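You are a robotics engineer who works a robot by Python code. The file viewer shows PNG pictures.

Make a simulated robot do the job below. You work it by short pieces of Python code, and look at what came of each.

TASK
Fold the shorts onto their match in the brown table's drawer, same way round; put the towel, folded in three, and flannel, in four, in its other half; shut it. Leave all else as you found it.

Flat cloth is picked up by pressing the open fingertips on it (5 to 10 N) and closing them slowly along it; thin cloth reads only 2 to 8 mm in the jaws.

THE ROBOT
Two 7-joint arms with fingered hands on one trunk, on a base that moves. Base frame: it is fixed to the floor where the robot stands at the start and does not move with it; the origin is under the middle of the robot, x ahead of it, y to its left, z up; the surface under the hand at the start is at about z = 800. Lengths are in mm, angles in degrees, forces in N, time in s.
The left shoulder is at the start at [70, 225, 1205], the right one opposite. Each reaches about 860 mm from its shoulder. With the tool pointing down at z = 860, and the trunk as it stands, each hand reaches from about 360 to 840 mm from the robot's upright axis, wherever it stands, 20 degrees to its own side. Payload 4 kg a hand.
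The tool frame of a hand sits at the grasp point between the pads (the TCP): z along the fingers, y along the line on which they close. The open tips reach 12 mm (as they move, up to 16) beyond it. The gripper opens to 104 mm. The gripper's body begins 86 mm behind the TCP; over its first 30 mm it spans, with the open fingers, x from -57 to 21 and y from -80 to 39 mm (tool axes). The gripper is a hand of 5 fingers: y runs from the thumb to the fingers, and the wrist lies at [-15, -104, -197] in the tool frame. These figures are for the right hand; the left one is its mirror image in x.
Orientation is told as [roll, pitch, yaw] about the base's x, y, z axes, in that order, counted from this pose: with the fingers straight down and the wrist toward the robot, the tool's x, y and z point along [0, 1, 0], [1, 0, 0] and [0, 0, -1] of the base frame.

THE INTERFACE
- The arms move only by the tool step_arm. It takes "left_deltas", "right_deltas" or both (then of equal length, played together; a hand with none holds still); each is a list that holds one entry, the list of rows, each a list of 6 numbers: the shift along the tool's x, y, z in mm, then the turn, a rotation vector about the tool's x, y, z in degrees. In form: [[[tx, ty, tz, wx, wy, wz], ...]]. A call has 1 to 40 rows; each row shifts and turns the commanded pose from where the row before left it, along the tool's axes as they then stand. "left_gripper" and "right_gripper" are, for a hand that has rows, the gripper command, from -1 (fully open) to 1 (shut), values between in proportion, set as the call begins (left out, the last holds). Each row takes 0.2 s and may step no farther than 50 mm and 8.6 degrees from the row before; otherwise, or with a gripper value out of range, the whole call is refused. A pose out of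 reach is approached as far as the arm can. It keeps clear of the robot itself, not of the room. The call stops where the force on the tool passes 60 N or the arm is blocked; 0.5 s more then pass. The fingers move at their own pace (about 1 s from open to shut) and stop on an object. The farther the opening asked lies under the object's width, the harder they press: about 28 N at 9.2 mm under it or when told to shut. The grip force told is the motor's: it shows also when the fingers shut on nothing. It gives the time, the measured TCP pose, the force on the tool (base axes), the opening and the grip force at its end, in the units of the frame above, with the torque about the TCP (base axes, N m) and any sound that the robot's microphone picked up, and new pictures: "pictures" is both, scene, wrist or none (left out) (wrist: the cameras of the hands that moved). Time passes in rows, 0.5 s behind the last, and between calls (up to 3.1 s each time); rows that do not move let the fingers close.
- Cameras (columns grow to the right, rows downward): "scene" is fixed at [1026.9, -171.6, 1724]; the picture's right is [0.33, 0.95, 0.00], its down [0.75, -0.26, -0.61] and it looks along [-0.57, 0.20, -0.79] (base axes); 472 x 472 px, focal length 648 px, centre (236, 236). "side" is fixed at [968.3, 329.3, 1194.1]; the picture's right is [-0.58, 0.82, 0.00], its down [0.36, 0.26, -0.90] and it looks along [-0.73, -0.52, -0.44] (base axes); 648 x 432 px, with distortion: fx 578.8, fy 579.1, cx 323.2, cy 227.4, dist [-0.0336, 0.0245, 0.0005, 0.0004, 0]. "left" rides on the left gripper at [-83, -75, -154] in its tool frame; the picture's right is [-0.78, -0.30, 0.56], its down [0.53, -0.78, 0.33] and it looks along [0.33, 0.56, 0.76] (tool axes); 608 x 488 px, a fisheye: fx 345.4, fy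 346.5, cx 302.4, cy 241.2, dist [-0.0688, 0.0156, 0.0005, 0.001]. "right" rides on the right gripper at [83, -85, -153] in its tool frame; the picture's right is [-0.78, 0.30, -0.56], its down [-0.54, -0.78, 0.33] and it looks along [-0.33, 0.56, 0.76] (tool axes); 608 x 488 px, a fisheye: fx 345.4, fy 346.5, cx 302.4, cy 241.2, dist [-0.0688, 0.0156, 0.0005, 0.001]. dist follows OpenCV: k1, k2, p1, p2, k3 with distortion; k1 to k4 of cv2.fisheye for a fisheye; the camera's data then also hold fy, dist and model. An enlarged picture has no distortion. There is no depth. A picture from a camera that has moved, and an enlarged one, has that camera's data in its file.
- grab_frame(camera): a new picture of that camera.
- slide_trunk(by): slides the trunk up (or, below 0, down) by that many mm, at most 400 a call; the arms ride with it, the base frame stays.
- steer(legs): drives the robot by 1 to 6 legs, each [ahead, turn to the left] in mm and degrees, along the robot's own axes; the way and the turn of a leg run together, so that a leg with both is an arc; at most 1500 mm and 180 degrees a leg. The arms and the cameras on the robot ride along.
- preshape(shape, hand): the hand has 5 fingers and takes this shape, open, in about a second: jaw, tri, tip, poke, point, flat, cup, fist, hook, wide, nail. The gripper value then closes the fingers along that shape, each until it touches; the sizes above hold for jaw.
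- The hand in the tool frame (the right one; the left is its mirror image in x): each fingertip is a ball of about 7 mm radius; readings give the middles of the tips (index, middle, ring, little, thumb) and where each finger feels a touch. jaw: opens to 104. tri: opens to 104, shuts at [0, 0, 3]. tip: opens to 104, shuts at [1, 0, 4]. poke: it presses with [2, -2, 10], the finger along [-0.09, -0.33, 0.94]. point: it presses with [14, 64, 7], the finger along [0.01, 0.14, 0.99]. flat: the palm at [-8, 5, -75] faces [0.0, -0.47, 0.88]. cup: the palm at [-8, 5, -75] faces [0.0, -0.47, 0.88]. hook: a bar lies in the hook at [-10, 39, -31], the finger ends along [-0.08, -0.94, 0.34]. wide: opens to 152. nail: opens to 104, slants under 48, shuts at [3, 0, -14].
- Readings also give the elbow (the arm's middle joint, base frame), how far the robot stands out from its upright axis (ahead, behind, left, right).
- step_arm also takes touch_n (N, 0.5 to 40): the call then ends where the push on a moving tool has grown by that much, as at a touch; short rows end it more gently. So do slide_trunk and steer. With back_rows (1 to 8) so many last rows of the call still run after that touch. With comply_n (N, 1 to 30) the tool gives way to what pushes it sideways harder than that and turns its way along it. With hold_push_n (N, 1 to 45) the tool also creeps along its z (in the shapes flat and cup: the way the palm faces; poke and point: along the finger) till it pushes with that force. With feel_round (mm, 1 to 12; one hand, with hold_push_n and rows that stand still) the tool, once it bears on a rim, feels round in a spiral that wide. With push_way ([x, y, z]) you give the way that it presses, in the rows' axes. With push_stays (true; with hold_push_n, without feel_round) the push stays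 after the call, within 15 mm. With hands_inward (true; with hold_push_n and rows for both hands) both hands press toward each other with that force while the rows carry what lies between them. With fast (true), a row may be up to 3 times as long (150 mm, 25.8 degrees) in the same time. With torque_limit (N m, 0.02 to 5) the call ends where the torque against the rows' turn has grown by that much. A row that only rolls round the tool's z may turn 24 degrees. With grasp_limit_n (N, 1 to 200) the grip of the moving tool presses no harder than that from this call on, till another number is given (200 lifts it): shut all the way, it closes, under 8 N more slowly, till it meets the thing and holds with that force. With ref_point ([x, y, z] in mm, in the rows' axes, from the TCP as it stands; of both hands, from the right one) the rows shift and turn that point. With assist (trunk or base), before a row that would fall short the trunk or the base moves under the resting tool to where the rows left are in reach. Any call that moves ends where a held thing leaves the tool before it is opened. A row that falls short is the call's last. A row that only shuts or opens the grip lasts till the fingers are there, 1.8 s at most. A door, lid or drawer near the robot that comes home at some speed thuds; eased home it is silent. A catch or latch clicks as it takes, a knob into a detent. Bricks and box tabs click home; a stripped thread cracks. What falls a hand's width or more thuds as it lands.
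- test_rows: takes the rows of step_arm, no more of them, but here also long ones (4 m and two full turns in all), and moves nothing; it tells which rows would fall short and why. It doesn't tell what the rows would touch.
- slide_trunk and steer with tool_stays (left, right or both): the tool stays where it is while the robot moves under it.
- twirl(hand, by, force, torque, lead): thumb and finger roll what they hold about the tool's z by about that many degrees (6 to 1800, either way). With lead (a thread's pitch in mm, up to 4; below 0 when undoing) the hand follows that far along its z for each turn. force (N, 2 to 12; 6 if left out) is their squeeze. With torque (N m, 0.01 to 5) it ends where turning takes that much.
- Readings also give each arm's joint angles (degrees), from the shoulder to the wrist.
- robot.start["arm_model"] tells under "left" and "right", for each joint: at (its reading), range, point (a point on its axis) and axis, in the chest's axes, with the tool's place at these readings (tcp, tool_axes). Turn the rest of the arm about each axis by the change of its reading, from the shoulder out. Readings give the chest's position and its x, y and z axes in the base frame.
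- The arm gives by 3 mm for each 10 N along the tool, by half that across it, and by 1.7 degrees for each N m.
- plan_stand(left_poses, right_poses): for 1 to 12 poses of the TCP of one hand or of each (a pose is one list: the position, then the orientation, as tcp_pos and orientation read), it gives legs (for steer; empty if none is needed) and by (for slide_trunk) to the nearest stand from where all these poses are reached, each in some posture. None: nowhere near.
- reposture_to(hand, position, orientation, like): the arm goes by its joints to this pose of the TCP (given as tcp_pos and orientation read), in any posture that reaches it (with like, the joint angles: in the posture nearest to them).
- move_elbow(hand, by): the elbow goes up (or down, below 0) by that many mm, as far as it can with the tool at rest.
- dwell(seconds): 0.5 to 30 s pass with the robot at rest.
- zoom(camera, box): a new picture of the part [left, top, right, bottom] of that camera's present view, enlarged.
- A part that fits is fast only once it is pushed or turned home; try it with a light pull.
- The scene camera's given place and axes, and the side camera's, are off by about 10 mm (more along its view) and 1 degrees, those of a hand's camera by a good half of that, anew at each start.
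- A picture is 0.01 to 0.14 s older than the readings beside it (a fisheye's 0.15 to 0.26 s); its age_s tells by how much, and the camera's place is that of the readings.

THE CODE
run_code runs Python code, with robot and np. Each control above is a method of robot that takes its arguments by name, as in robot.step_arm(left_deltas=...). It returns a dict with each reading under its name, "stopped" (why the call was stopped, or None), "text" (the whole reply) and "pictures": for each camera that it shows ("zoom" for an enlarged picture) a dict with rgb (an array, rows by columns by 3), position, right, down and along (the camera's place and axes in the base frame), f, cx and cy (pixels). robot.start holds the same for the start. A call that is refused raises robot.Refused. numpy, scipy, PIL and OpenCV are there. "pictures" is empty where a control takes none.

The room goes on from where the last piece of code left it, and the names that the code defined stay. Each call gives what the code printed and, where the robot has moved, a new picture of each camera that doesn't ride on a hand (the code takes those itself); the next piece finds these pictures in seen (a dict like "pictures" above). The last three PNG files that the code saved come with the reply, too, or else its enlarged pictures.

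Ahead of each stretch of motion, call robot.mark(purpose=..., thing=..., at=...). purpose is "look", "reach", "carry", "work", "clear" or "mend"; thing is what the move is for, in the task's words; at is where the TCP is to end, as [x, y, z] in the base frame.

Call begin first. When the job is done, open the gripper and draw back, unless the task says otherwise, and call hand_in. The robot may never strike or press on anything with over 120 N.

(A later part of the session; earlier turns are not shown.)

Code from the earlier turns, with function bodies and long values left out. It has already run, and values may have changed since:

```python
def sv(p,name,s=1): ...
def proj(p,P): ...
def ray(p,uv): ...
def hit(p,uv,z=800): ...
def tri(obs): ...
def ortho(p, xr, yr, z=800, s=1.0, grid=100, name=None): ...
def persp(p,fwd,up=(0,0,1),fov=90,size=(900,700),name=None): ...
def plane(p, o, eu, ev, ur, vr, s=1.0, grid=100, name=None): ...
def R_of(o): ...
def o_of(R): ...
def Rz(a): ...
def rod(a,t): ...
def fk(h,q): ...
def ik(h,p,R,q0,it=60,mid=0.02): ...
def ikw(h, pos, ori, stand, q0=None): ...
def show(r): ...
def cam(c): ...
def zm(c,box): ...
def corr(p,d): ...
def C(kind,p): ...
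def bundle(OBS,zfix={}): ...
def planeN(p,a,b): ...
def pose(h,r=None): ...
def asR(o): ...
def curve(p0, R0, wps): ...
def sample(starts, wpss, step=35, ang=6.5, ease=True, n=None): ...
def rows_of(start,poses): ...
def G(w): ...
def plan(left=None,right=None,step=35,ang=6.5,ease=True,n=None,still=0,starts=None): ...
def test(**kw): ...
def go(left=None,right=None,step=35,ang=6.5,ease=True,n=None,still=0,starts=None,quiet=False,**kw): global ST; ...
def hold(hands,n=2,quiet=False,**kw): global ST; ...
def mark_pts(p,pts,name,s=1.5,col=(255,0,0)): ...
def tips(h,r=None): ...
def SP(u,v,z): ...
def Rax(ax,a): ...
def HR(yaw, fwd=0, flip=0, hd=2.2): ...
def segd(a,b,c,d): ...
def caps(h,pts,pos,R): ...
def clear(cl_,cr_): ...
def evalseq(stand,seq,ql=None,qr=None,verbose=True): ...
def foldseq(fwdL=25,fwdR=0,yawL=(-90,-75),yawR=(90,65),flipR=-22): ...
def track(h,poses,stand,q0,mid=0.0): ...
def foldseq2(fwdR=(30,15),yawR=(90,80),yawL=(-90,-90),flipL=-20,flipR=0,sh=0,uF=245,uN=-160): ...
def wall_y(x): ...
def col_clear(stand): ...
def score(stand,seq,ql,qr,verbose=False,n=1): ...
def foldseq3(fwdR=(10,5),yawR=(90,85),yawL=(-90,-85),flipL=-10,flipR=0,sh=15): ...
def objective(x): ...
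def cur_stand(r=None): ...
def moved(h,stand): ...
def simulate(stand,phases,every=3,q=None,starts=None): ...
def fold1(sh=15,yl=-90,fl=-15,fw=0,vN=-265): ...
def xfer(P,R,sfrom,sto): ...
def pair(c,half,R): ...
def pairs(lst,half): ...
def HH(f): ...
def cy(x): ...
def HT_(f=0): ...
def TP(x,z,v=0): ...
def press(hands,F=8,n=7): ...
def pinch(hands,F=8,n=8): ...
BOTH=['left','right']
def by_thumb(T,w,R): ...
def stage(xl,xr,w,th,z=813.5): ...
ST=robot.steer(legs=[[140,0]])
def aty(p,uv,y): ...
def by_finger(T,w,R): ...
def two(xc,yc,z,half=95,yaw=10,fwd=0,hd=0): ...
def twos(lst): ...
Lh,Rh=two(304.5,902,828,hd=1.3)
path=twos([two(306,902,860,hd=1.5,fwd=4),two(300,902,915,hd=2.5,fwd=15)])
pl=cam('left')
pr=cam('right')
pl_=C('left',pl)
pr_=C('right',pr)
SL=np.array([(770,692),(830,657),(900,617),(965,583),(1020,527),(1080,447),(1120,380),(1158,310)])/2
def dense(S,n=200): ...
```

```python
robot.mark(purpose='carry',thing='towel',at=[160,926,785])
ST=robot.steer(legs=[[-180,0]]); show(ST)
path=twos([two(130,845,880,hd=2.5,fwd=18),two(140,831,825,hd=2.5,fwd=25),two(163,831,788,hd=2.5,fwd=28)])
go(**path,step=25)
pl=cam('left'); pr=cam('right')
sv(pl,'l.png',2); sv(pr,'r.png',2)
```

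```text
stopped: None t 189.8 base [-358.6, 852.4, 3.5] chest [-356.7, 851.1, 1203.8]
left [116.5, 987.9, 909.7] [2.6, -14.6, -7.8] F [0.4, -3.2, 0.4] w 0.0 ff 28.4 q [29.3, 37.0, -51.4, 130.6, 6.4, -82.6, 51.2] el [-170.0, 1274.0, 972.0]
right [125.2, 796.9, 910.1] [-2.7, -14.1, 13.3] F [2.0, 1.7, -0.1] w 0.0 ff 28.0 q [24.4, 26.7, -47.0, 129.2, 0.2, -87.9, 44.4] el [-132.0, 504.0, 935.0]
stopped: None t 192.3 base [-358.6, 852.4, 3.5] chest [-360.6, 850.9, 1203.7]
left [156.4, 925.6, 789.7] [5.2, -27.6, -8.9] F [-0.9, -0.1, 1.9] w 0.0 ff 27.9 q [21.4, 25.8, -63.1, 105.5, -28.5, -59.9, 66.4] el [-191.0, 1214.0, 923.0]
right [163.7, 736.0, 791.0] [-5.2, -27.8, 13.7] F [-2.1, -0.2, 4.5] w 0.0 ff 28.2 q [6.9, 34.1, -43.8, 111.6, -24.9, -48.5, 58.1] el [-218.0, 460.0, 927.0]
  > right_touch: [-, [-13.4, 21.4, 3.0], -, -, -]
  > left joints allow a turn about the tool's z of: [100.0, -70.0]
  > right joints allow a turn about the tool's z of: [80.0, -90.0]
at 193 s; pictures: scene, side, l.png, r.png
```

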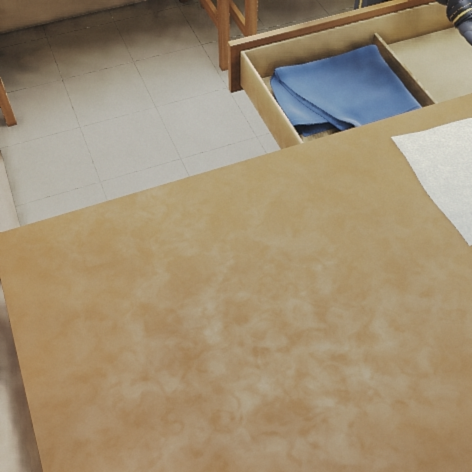

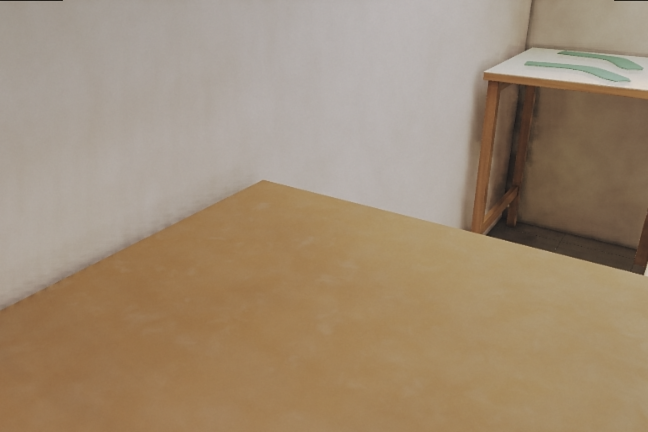

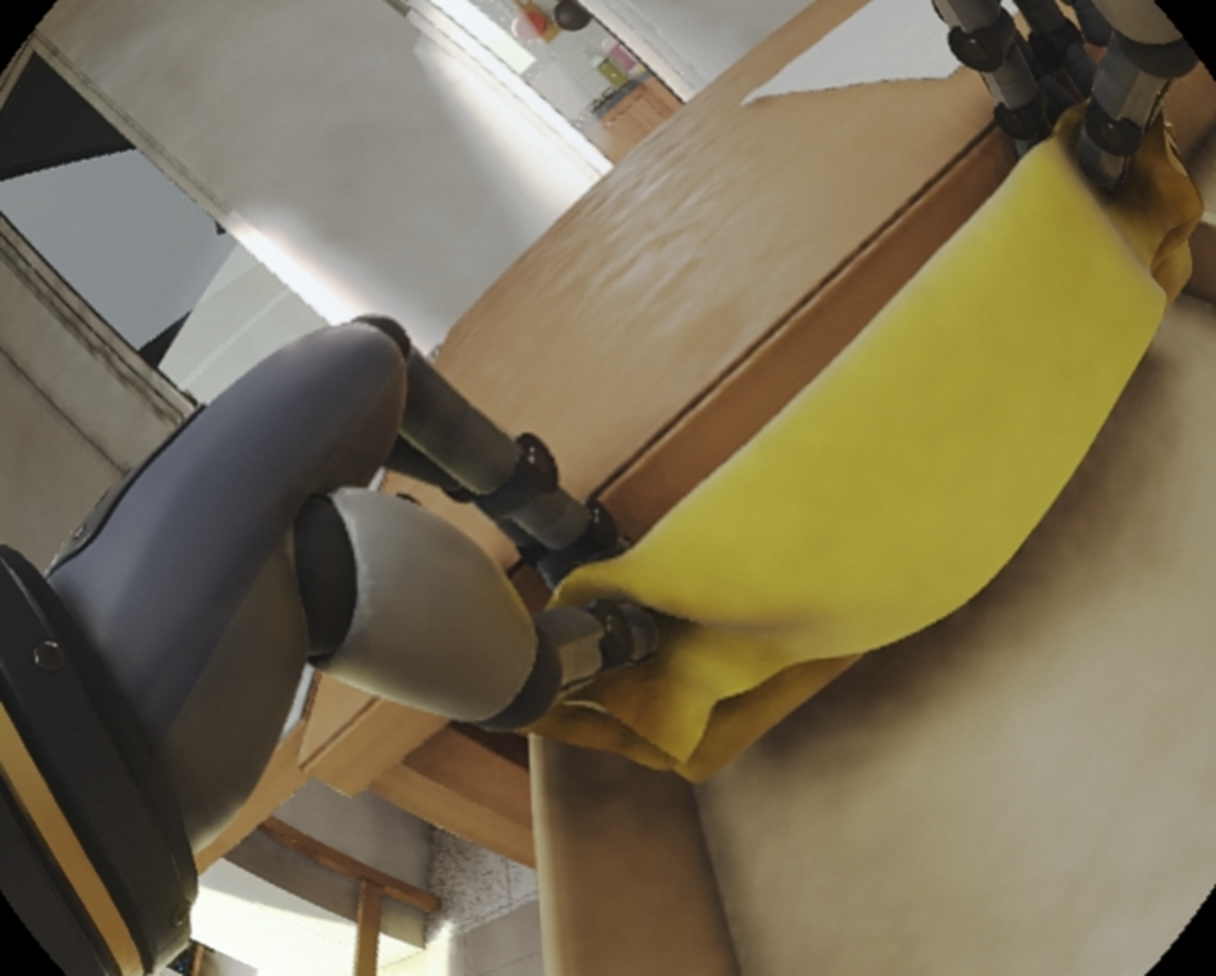

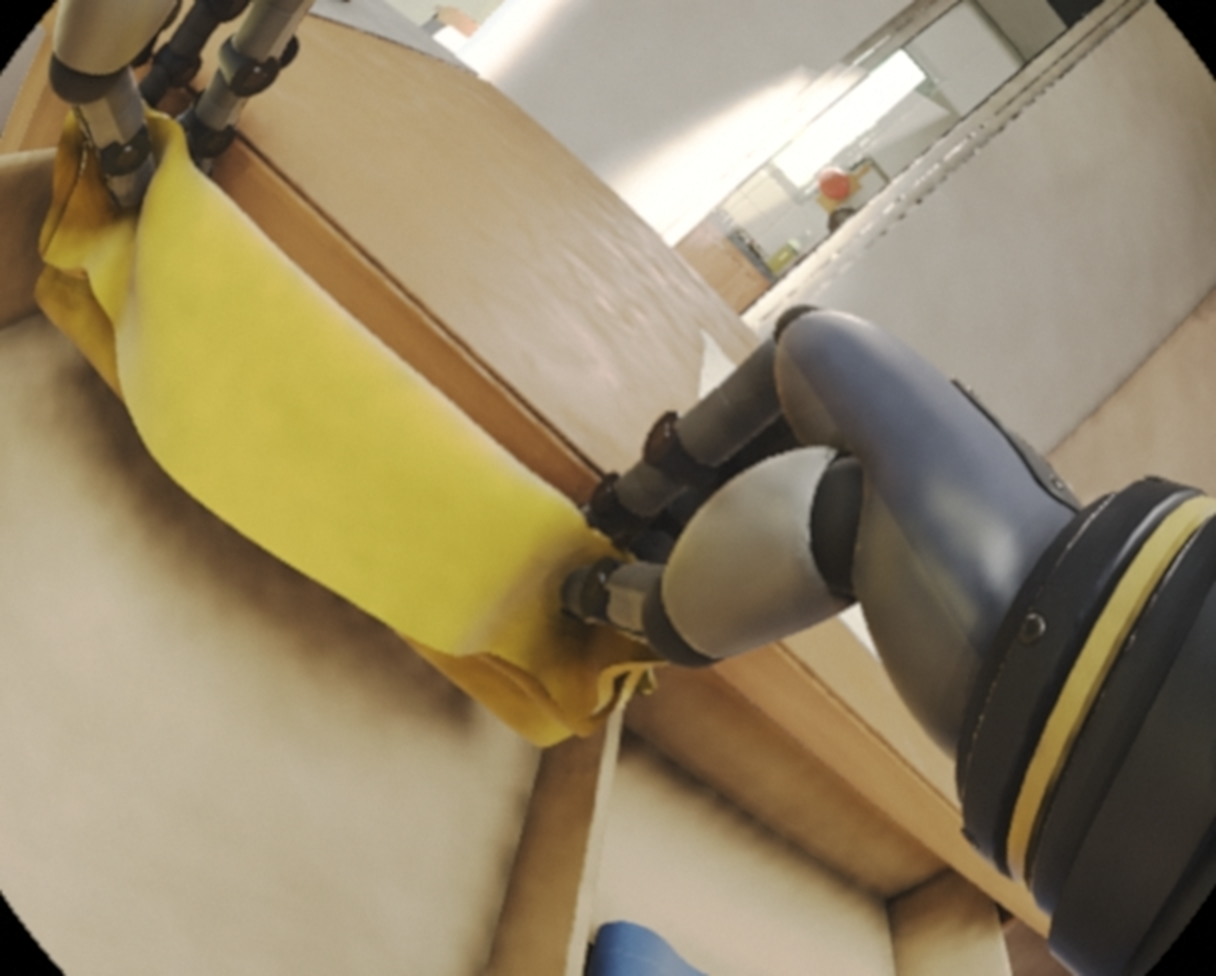

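```python
pl_=C('left',pl); pr_=C('right',pr)
print('far fold left corner',tri([(pl_,(697/2,780/2)),(pr_,(37/2,297/2))]))
print('near leg left corner',tri([(pl_,(684/2,760/2)),(pr_,(43/2,258/2))]))
print('right corner',[hit(pr_,(545/2,745/2),z).round(0) for z in (700,690,680,670)])
print('floor/wall L',[hit(pl_,uv,660).round(0) for uv in ((700/2,800/2),(740/2,970/2))])
print('floor/divider',[hit(pr_,uv,660).round(0) for uv in ((540/2,760/2),(488/2,970/2))])
print('wall top L',[hit(pl_,uv,743).round(0) for uv in ((546/2,760/2),(550/2,970/2))])
print('div top',[hit(pr_,uv,718).round(0) for uv in ((603/2,760/2),(572/2,970/2))])
z1=zm('right',[0,40,160,200]); sv(z1,'z1.png',1.4)
z2=zm('left',[240,270,440,420]); sv(z2,'z2.png',1.4)
z3=zm('right',[200,260,360,400]); sv(z3,'z3.png',1.4)
```

```text
far fold left corner (array([158.1, 960.5, 701.4]), [0.09874360160379042, 0.09835343025225858])
near leg left corner (array([134.7, 939.6, 740.9]), [0.6460512677206524, 0.6459854422598467])
right corner [array([186., 683., 700.]), array([197., 678., 690.]), array([207., 672., 680.]), array([217., 666., 670.])]
floor/wall L [array([182., 986., 660.]), array([ 96., 986., 660.])]
floor/divider [array([217., 661., 660.]), array([100., 654., 660.])]
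wall top L [array([167., 994., 743.]), array([ 84., 996., 743.])]
div top [array([181., 666., 718.]), array([ 87., 660., 718.])]
at 193 s; pictures: z1.png, z2.png, z3.png
```

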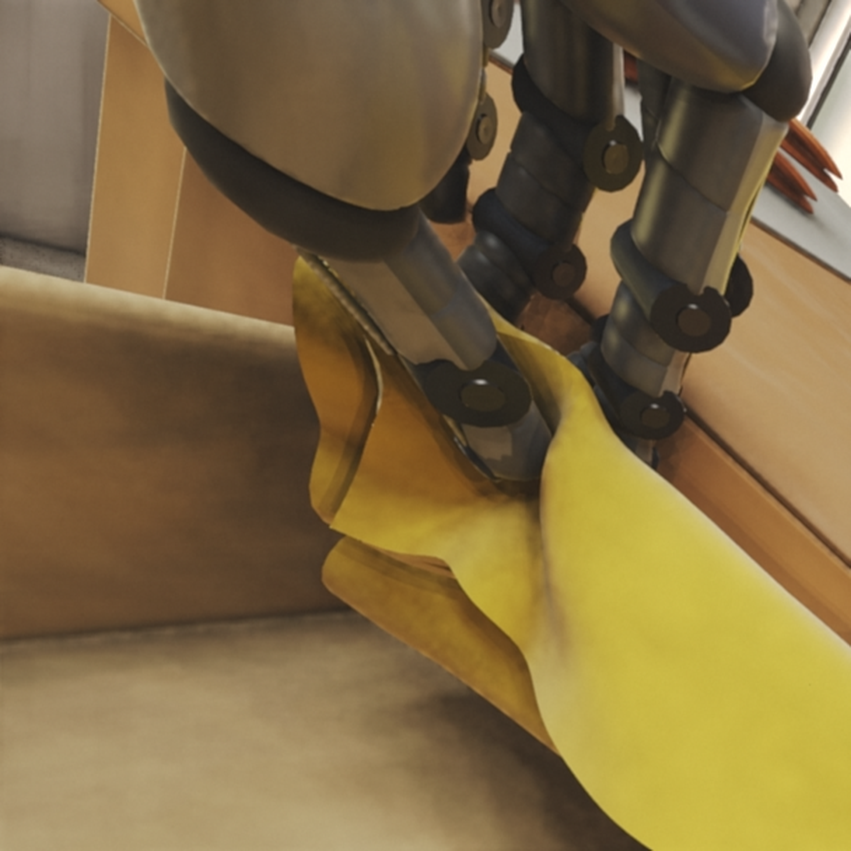

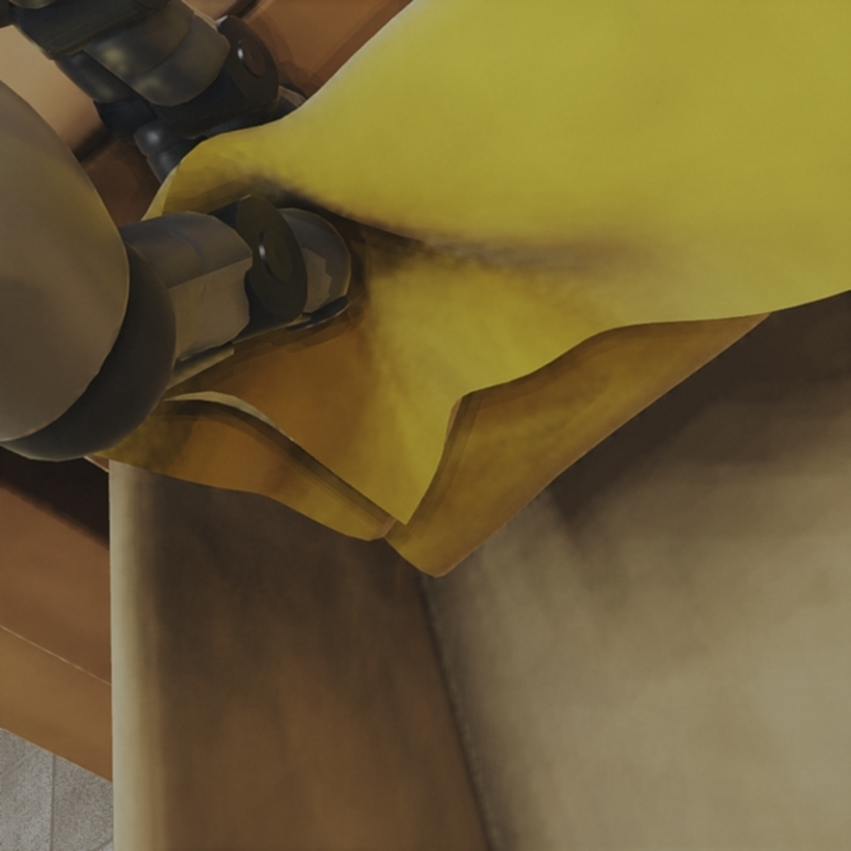

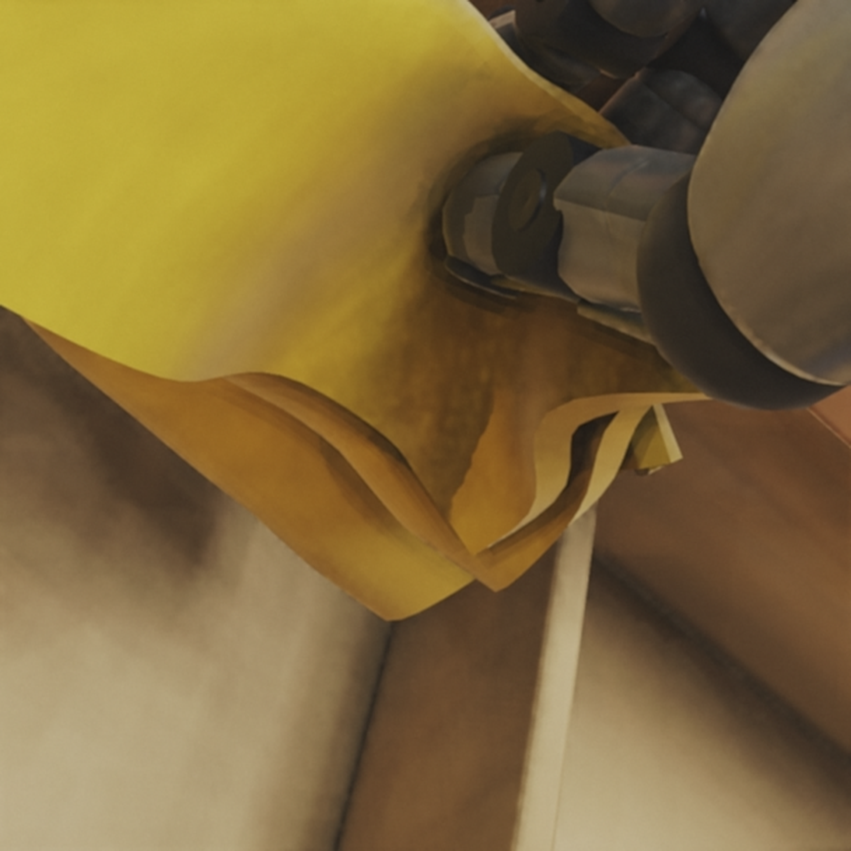

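```python
robot.mark(purpose='carry',thing='towel',at=[54,922,715])
path=twos([two(155,831,775,hd=2.5,fwd=28),two(153,831,750,hd=2.5,fwd=26),two(108,829,732,hd=2.5,fwd=8),two(58,827,716,hd=2.5,fwd=-15)])
go(**path,step=16,ang=5)
pl=cam('left'); pr=cam('right')
sv(pl,'l.png',2); sv(pr,'r.png',2)
```

```text
stopped: None t 195.9 base [-358.5, 852.4, 3.5] chest [-359.3, 850.9, 1204.1]
left [54.5, 921.9, 716.1] [-2.6, 14.5, -7.5] F [-0.1, 0.4, 2.1] w 0.0 ff 27.8 q [25.1, 24.3, -61.2, 102.8, 17.5, -77.6, 52.1] el [-171.0, 1208.0, 929.0]
right [63.5, 732.0, 714.5] [2.5, 14.9, 13.0] F [2.6, 1.2, 1.4] w 0.0 ff 28.2 q [17.0, 36.1, -49.9, 108.2, 22.5, -72.7, 44.0] el [-173.0, 454.0, 944.0]
  > left joints allow a turn about the tool's z of: [200.0, -60.0]
  > right joints allow a turn about the tool's z of: [80.0, -210.0]
at 196 s; pictures: scene, side, l.png, r.png
```

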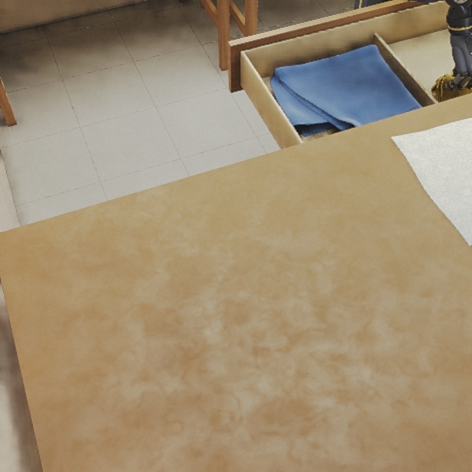

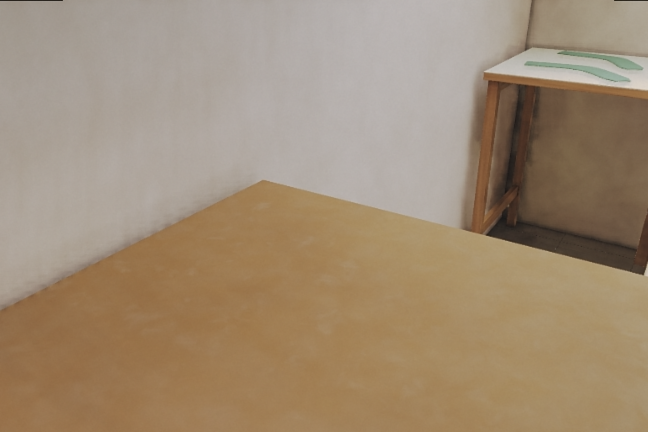

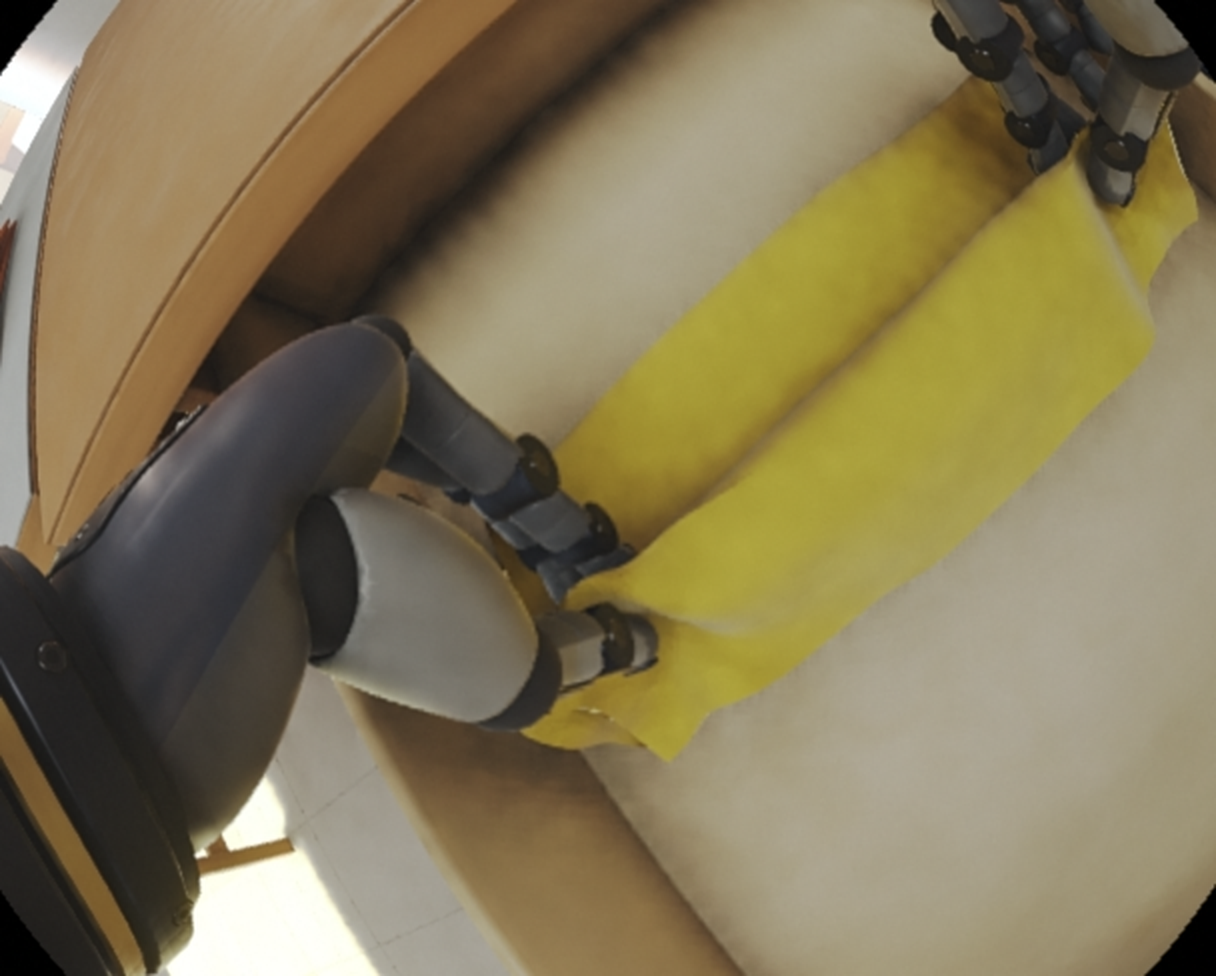

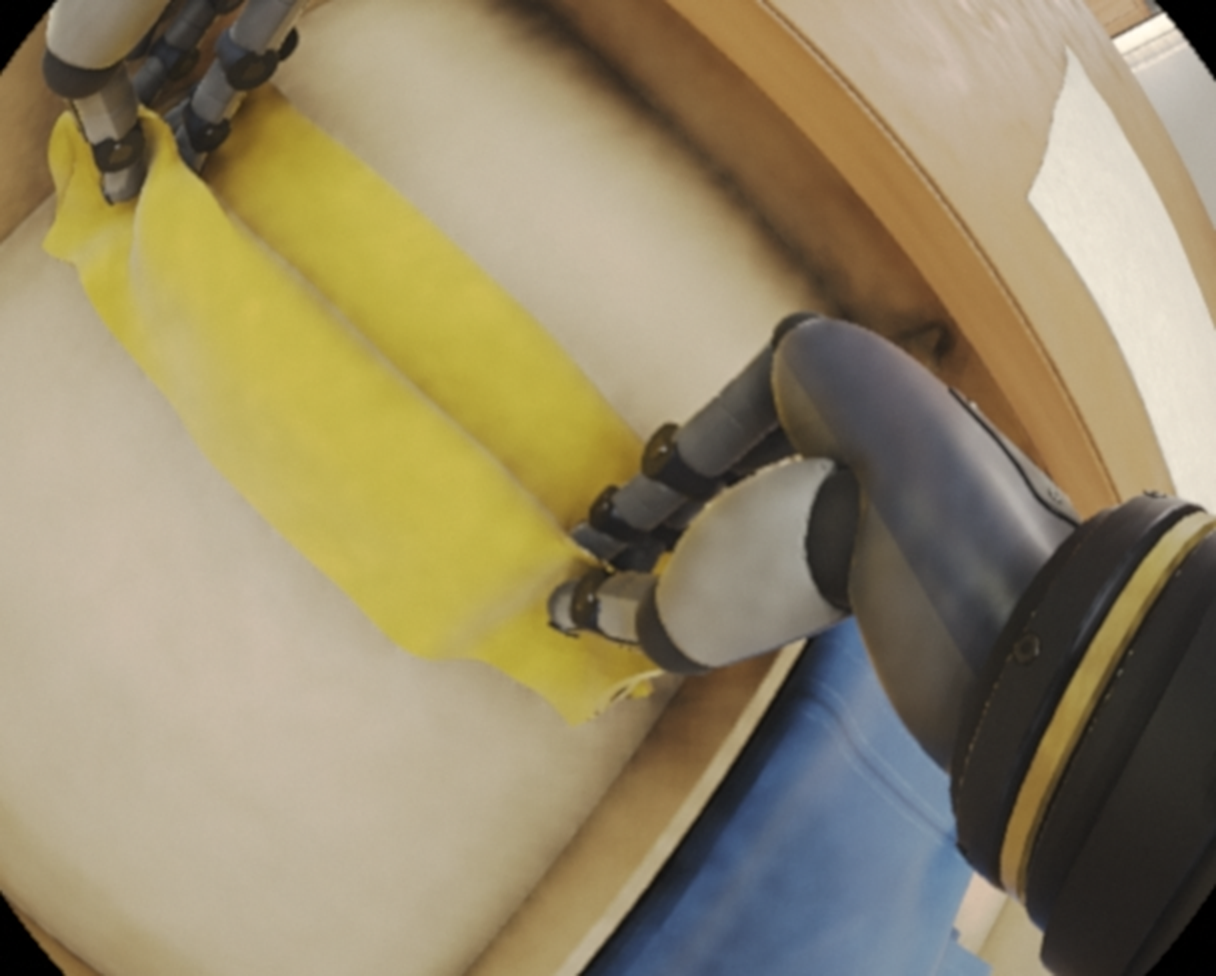

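```python
pl_=C('left',pl); pr_=C('right',pr)
for a,b in [((670,760),(46,248)),((712,712),(75,263)),((1152,340),(420,658)),((1197,216),(574,724)),((880,598),(190,425))]:
    p,e=tri([(pl_,np.array(a)/2),(pr_,np.array(b)/2)]);print(p.round(0),np.round(e,1))
print('far L',[hit(pl_,np.array(uv)/2,672).round(0) for uv in ((560,445),(720,283),(830,185),(968,80))])
print('far R',[hit(pr_,np.array(uv)/2,672).round(0) for uv in ((272,85),(400,190),(520,300),(640,438))])
a=ortho(pl_,(-100,280),(640,1010),z=672,s=2.2,grid=50,name='o1.png')
b=ortho(pr_,(-100,280),(640,1010),z=672,s=2.2,grid=50,name='o2.png')
```

```text
[  9. 942. 685.] [1.2 1.2]
[ 14. 917. 700.] [1.1 1.1]
[ 12. 749. 693.] [0.9 0.9]
[ 27. 697. 690.] [1.3 1.3]
[ 13. 866. 631.] [1.3 1.3]
far L [array([119., 920., 672.]), array([126., 840., 672.]), array([128., 785., 672.]), array([126., 707., 672.])]
far R [array([121., 947., 672.]), array([127., 869., 672.]), array([131., 805., 672.]), array([127., 737., 672.])]
at 196 s; pictures: o1.png, o2.png
```

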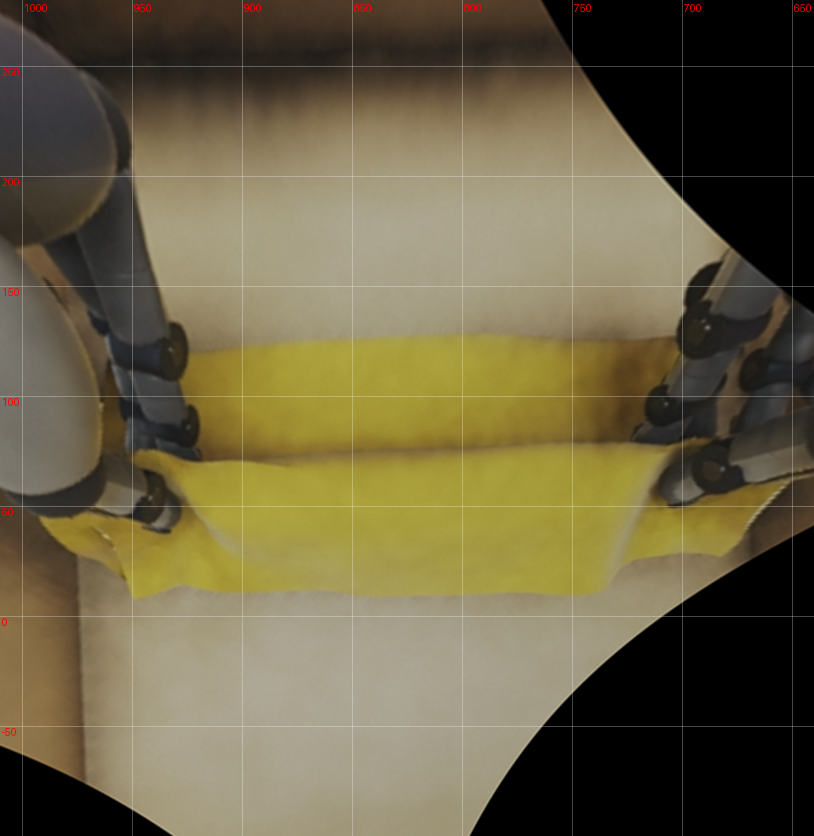

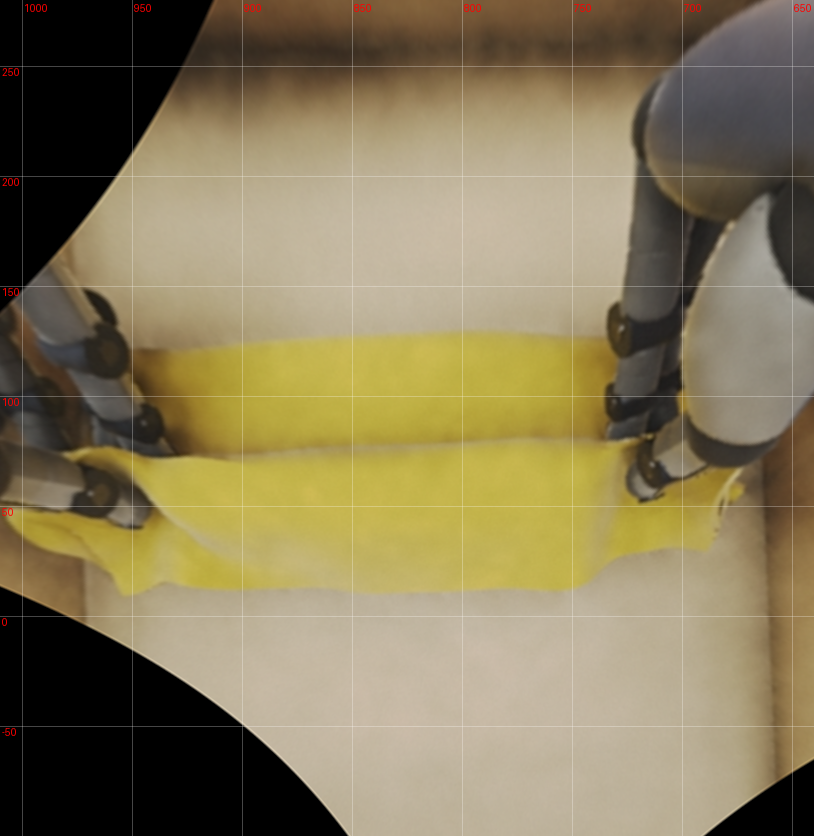

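```python
robot.mark(purpose='carry',thing='towel',at=[48,922,684])
path=twos([two(54,827,695,hd=2.5,fwd=-13),two(52,827,687,hd=2.5,fwd=0)])
go(**path,step=10,ang=4)
hold(BOTH,3,hold_push_n=6,quiet=True)
print([(ST[h+'_tcp_pos'],ST[h+'_wrist_force']) for h in BOTH])
pl=cam('left'); pr=cam('right')
sv(pl,'l.png',2); sv(pr,'r.png',2)
```

```text
stopped: None t 198.0 base [-358.5, 852.4, 3.5] chest [-359.8, 850.9, 1204.2]
left [47.5, 921.8, 688.1] [-0.2, 0.3, -7.7] F [0.2, -0.6, 4.4] w 0.0 ff 28.1 q [16.9, 26.3, -64.7, 104.2, -4.6, -66.6, 59.8] el [-214.0, 1215.0, 916.0]
right [55.8, 732.1, 687.5] [0.4, 0.2, 12.4] F [1.8, 1.1, 2.3] w 0.0 ff 27.7 q [6.1, 36.9, -50.4, 109.8, -0.5, -58.6, 52.4] el [-224.0, 447.0, 934.0]
  > left joints allow a turn about the tool's z of: [240.0, -80.0]
  > right joints allow a turn about the tool's z of: [100.0, -240.0]
[([47.9, 921.4, 687.2], [-0.5, -1.2, 5.5]), ([55.6, 731.8, 685.6], [0.9, 1.8, 2.6])]
at 199 s; pictures: scene, side, l.png, r.png
```

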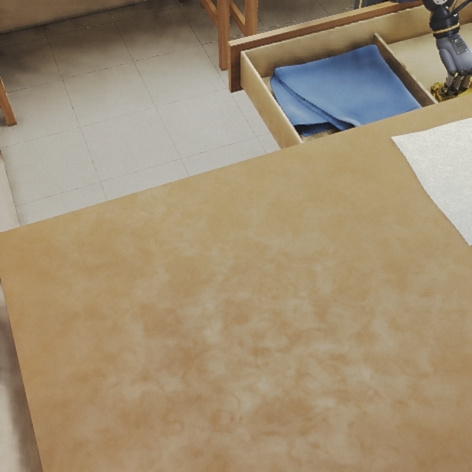

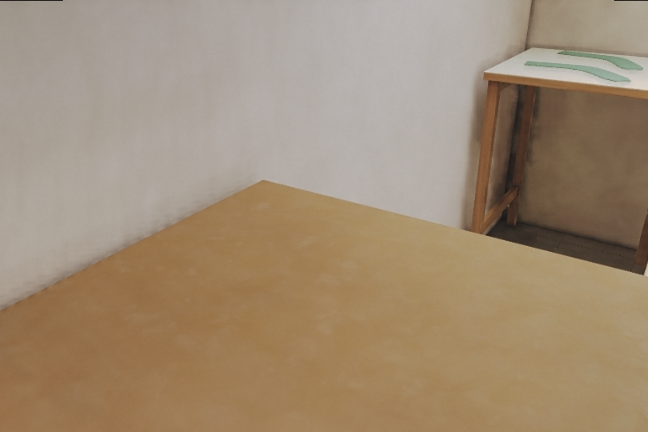

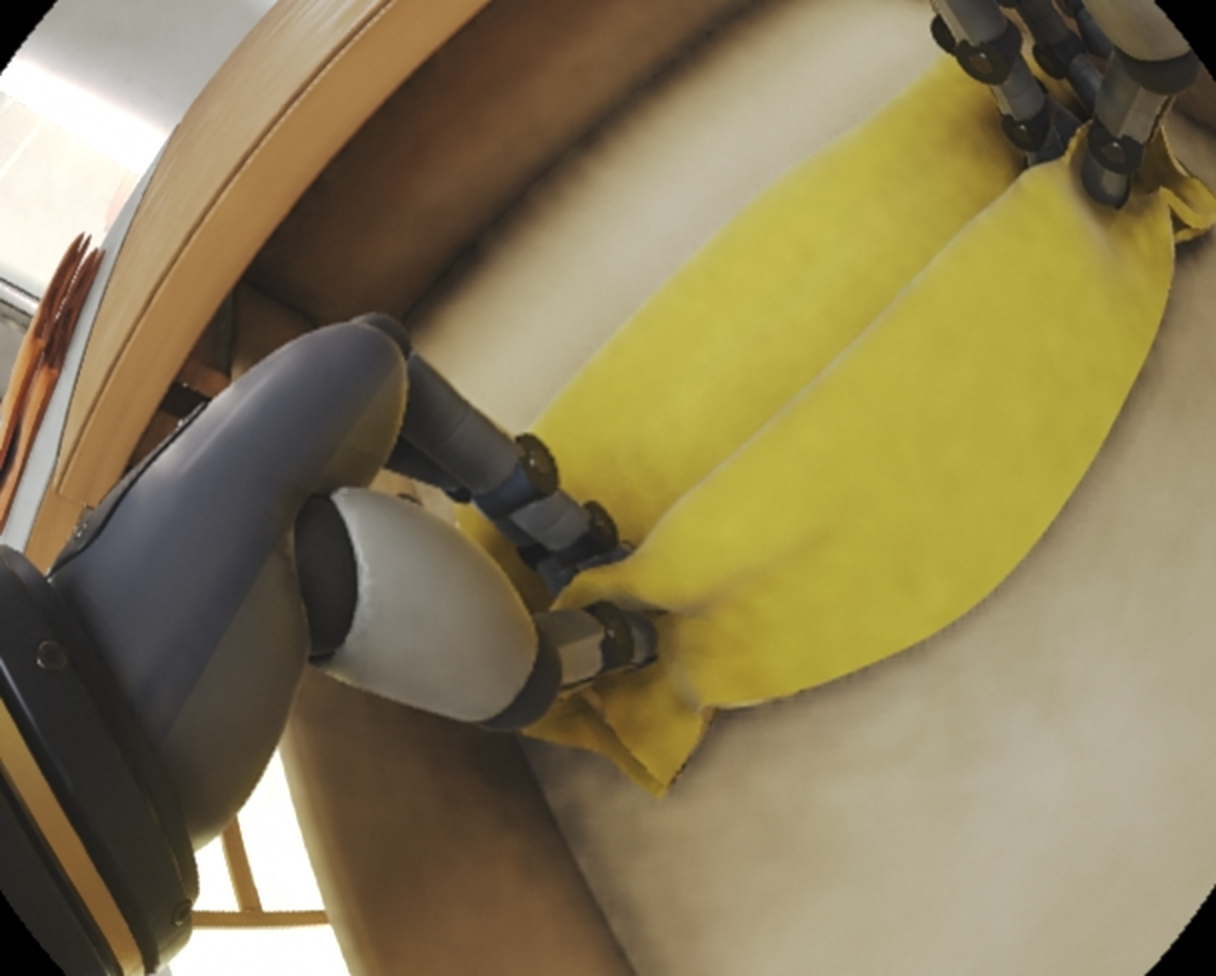

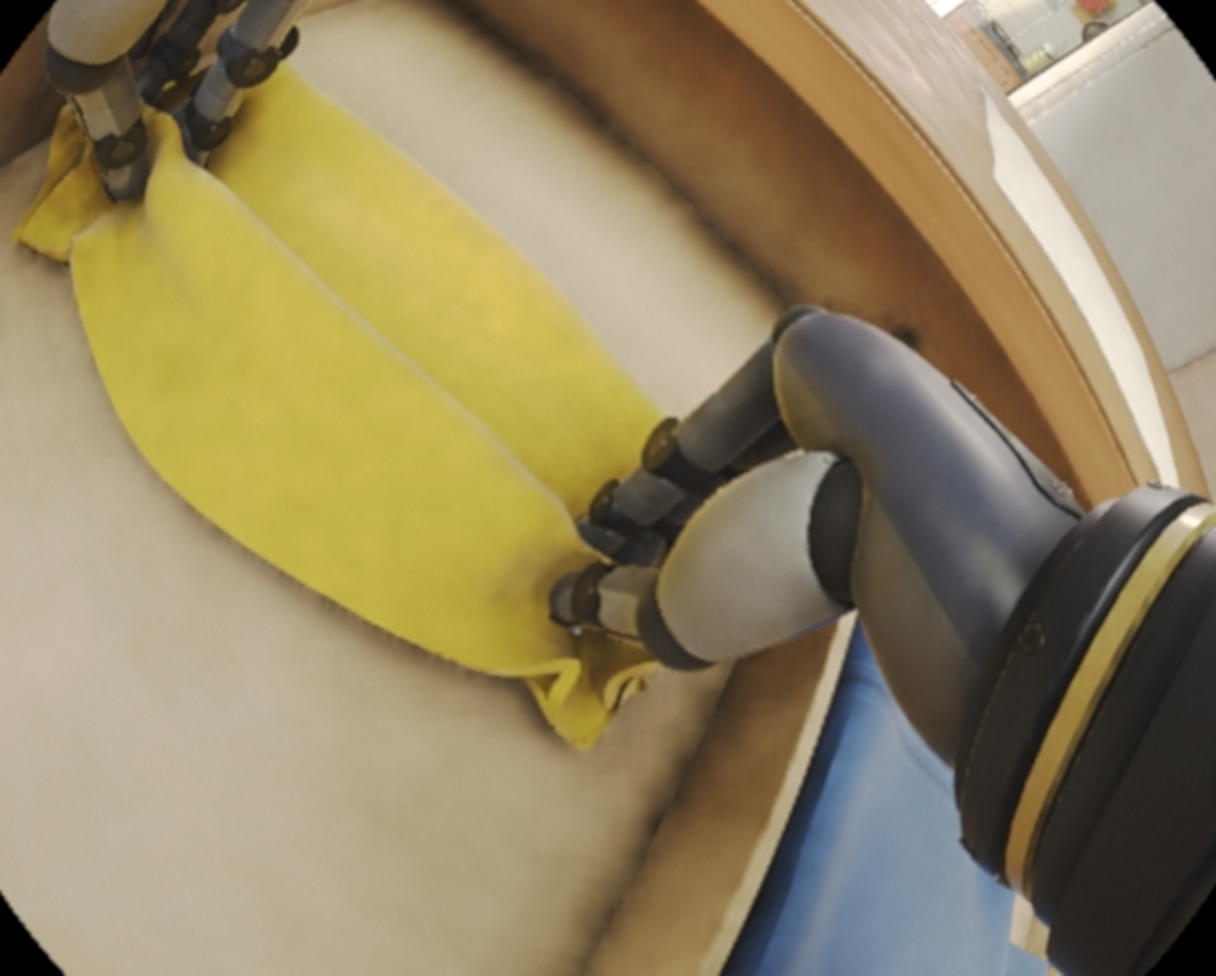

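```python
robot.mark(purpose='work',thing='towel',at=[48,922,682])
hold(BOTH,6,hold_push_n=6,left_gripper=G(58),right_gripper=G(58))
pl=cam('left'); pr=cam('right')
sv(pl,'l.png',2); sv(pr,'r.png',2)
```

```text
stopped: None t 201.7 base [-358.5, 852.4, 3.5] chest [-359.7, 850.9, 1204.2]
left [47.9, 922.1, 678.8] [-0.2, 0.3, -7.7] F [-1.5, 0.6, 4.5] w 58.9 ff 0.0 q [16.5, 25.9, -64.8, 102.5, -5.2, -65.1, 60.0] el [-216.0, 1213.0, 914.0]
right [56.3, 732.4, 678.6] [0.1, -0.2, 12.4] F [1.1, 1.4, 1.4] w 58.1 ff 0.0 q [5.5, 36.2, -50.5, 108.1, -2.1, -57.1, 52.8] el [-226.0, 450.0, 931.0]
  > left_mean force: [-1.17, 0.08, 2.93]
  > right_mean force: [1.34, 1.63, 1.34]
  > left joints allow a turn about the tool's z of: [70.0, -80.0]
  > right joints allow a turn about the tool's z of: [100.0, -240.0]
at 202 s; pictures: scene, side, l.png, r.png
```

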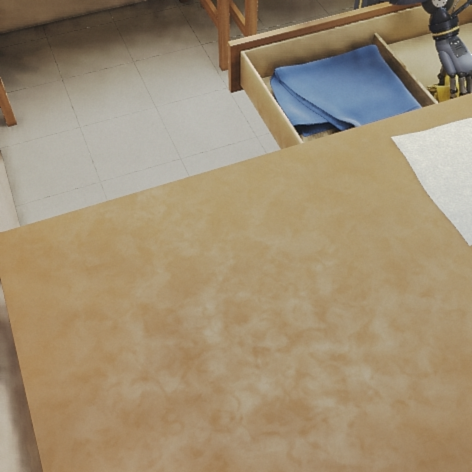

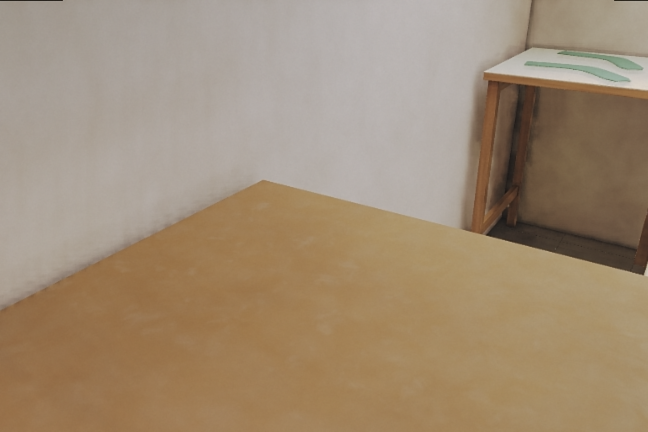

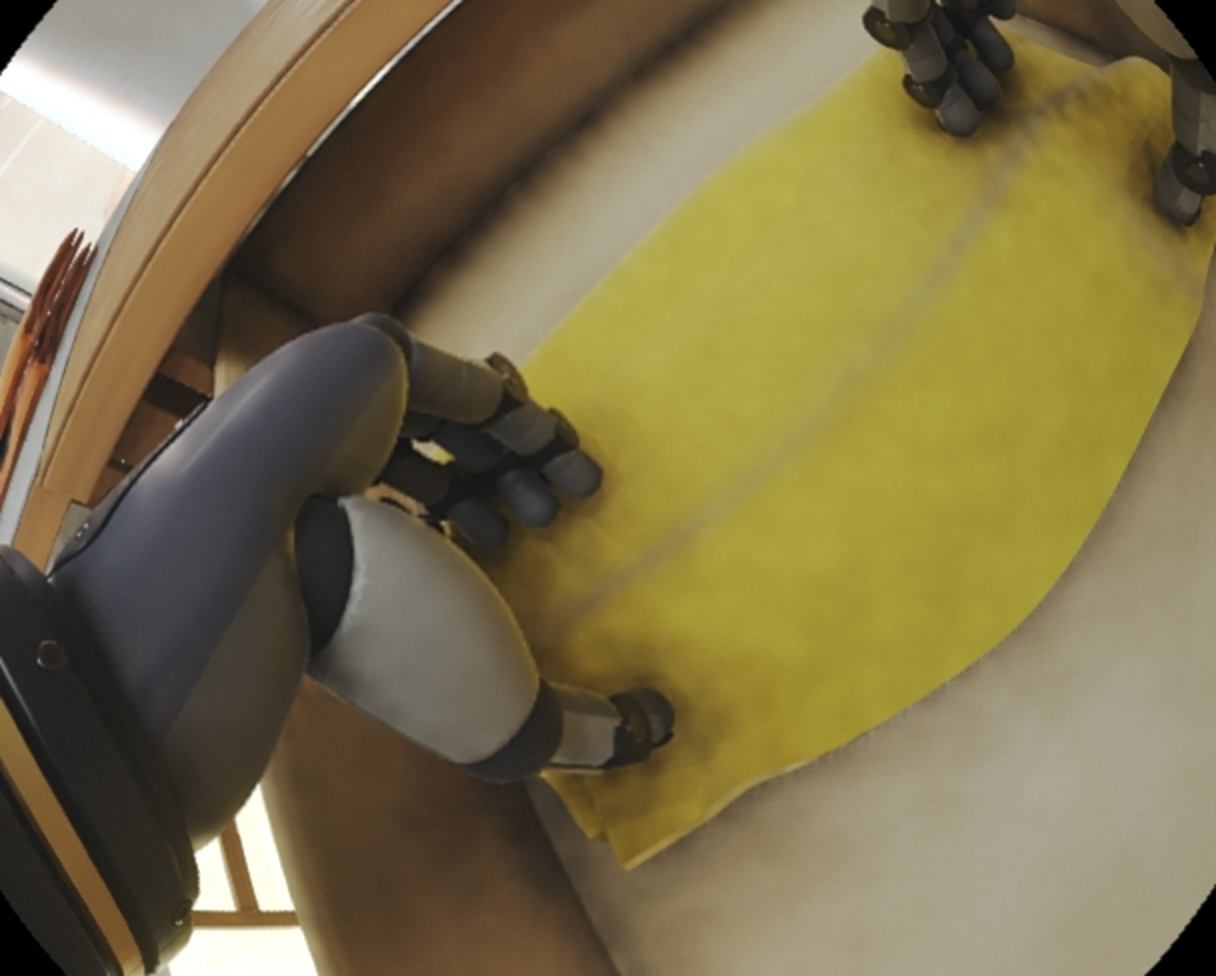

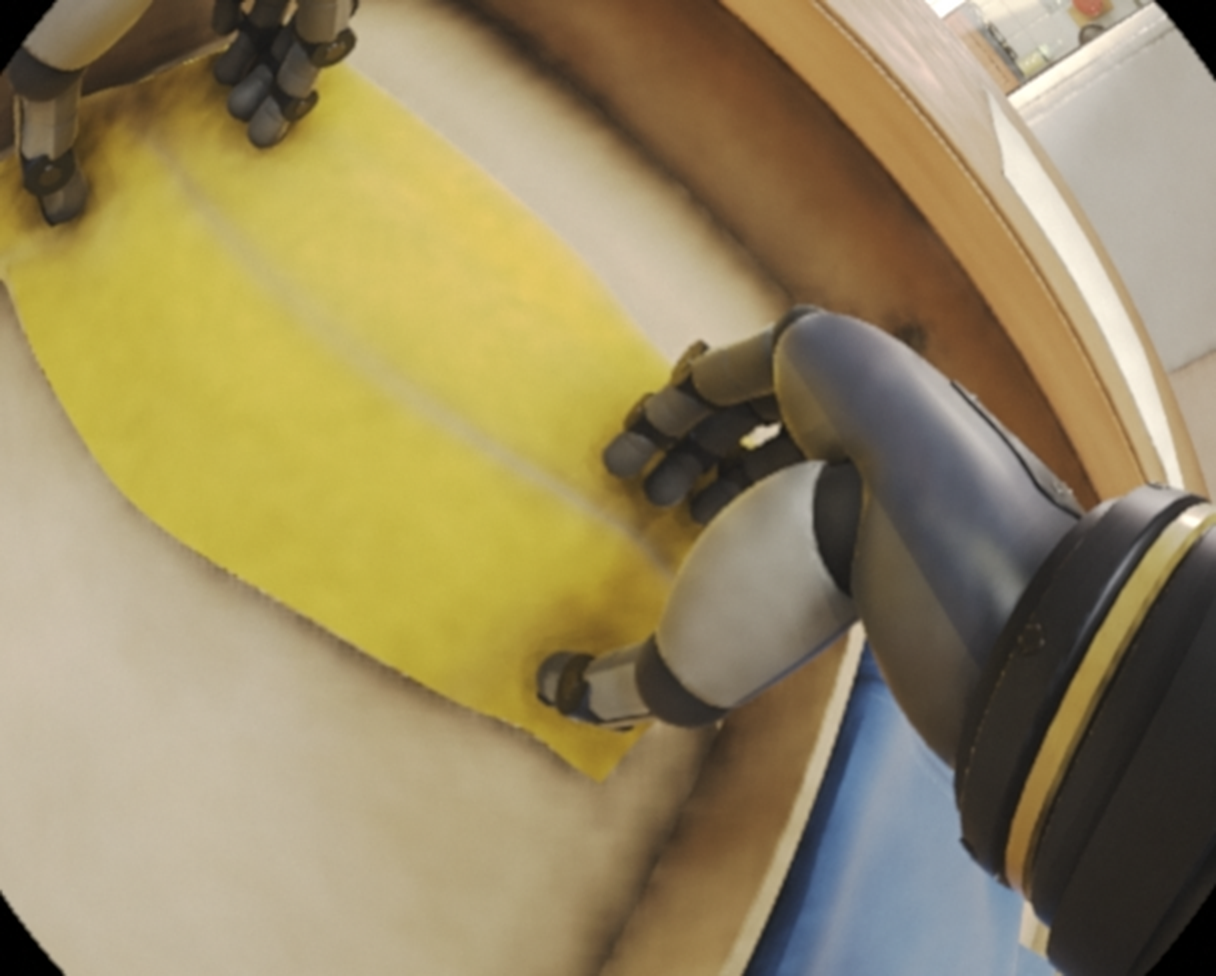

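```python
pl_=C('left',pl); pr_=C('right',pr)
a=ortho(pl_,(-60,200),(660,1000),z=668,s=2.6,grid=25,name='o1.png')
b=ortho(pr_,(-60,200),(660,1000),z=668,s=2.6,grid=25,name='o2.png')
z=zm('left',[480,0,608,128]); sv(z,'z1.png',1.3)
print(tips('left'),tips('right'))
```

```text
[[ 83.6 911.3 675.2]
 [ 84.2 927.3 674.9]
 [ 88.2 943.5 679.2]
 [ 92.7 959.4 690.9]
 [ 10.9 927.  675.4]] [[ 90.1 745.3 674.9]
 [ 93.2 729.5 674.5]
 [ 98.7 712.9 678.9]
 [102.8 698.2 690.2]
 [ 19.7 724.6 676. ]]
at 202 s; pictures: o1.png, o2.png, z1.png
```

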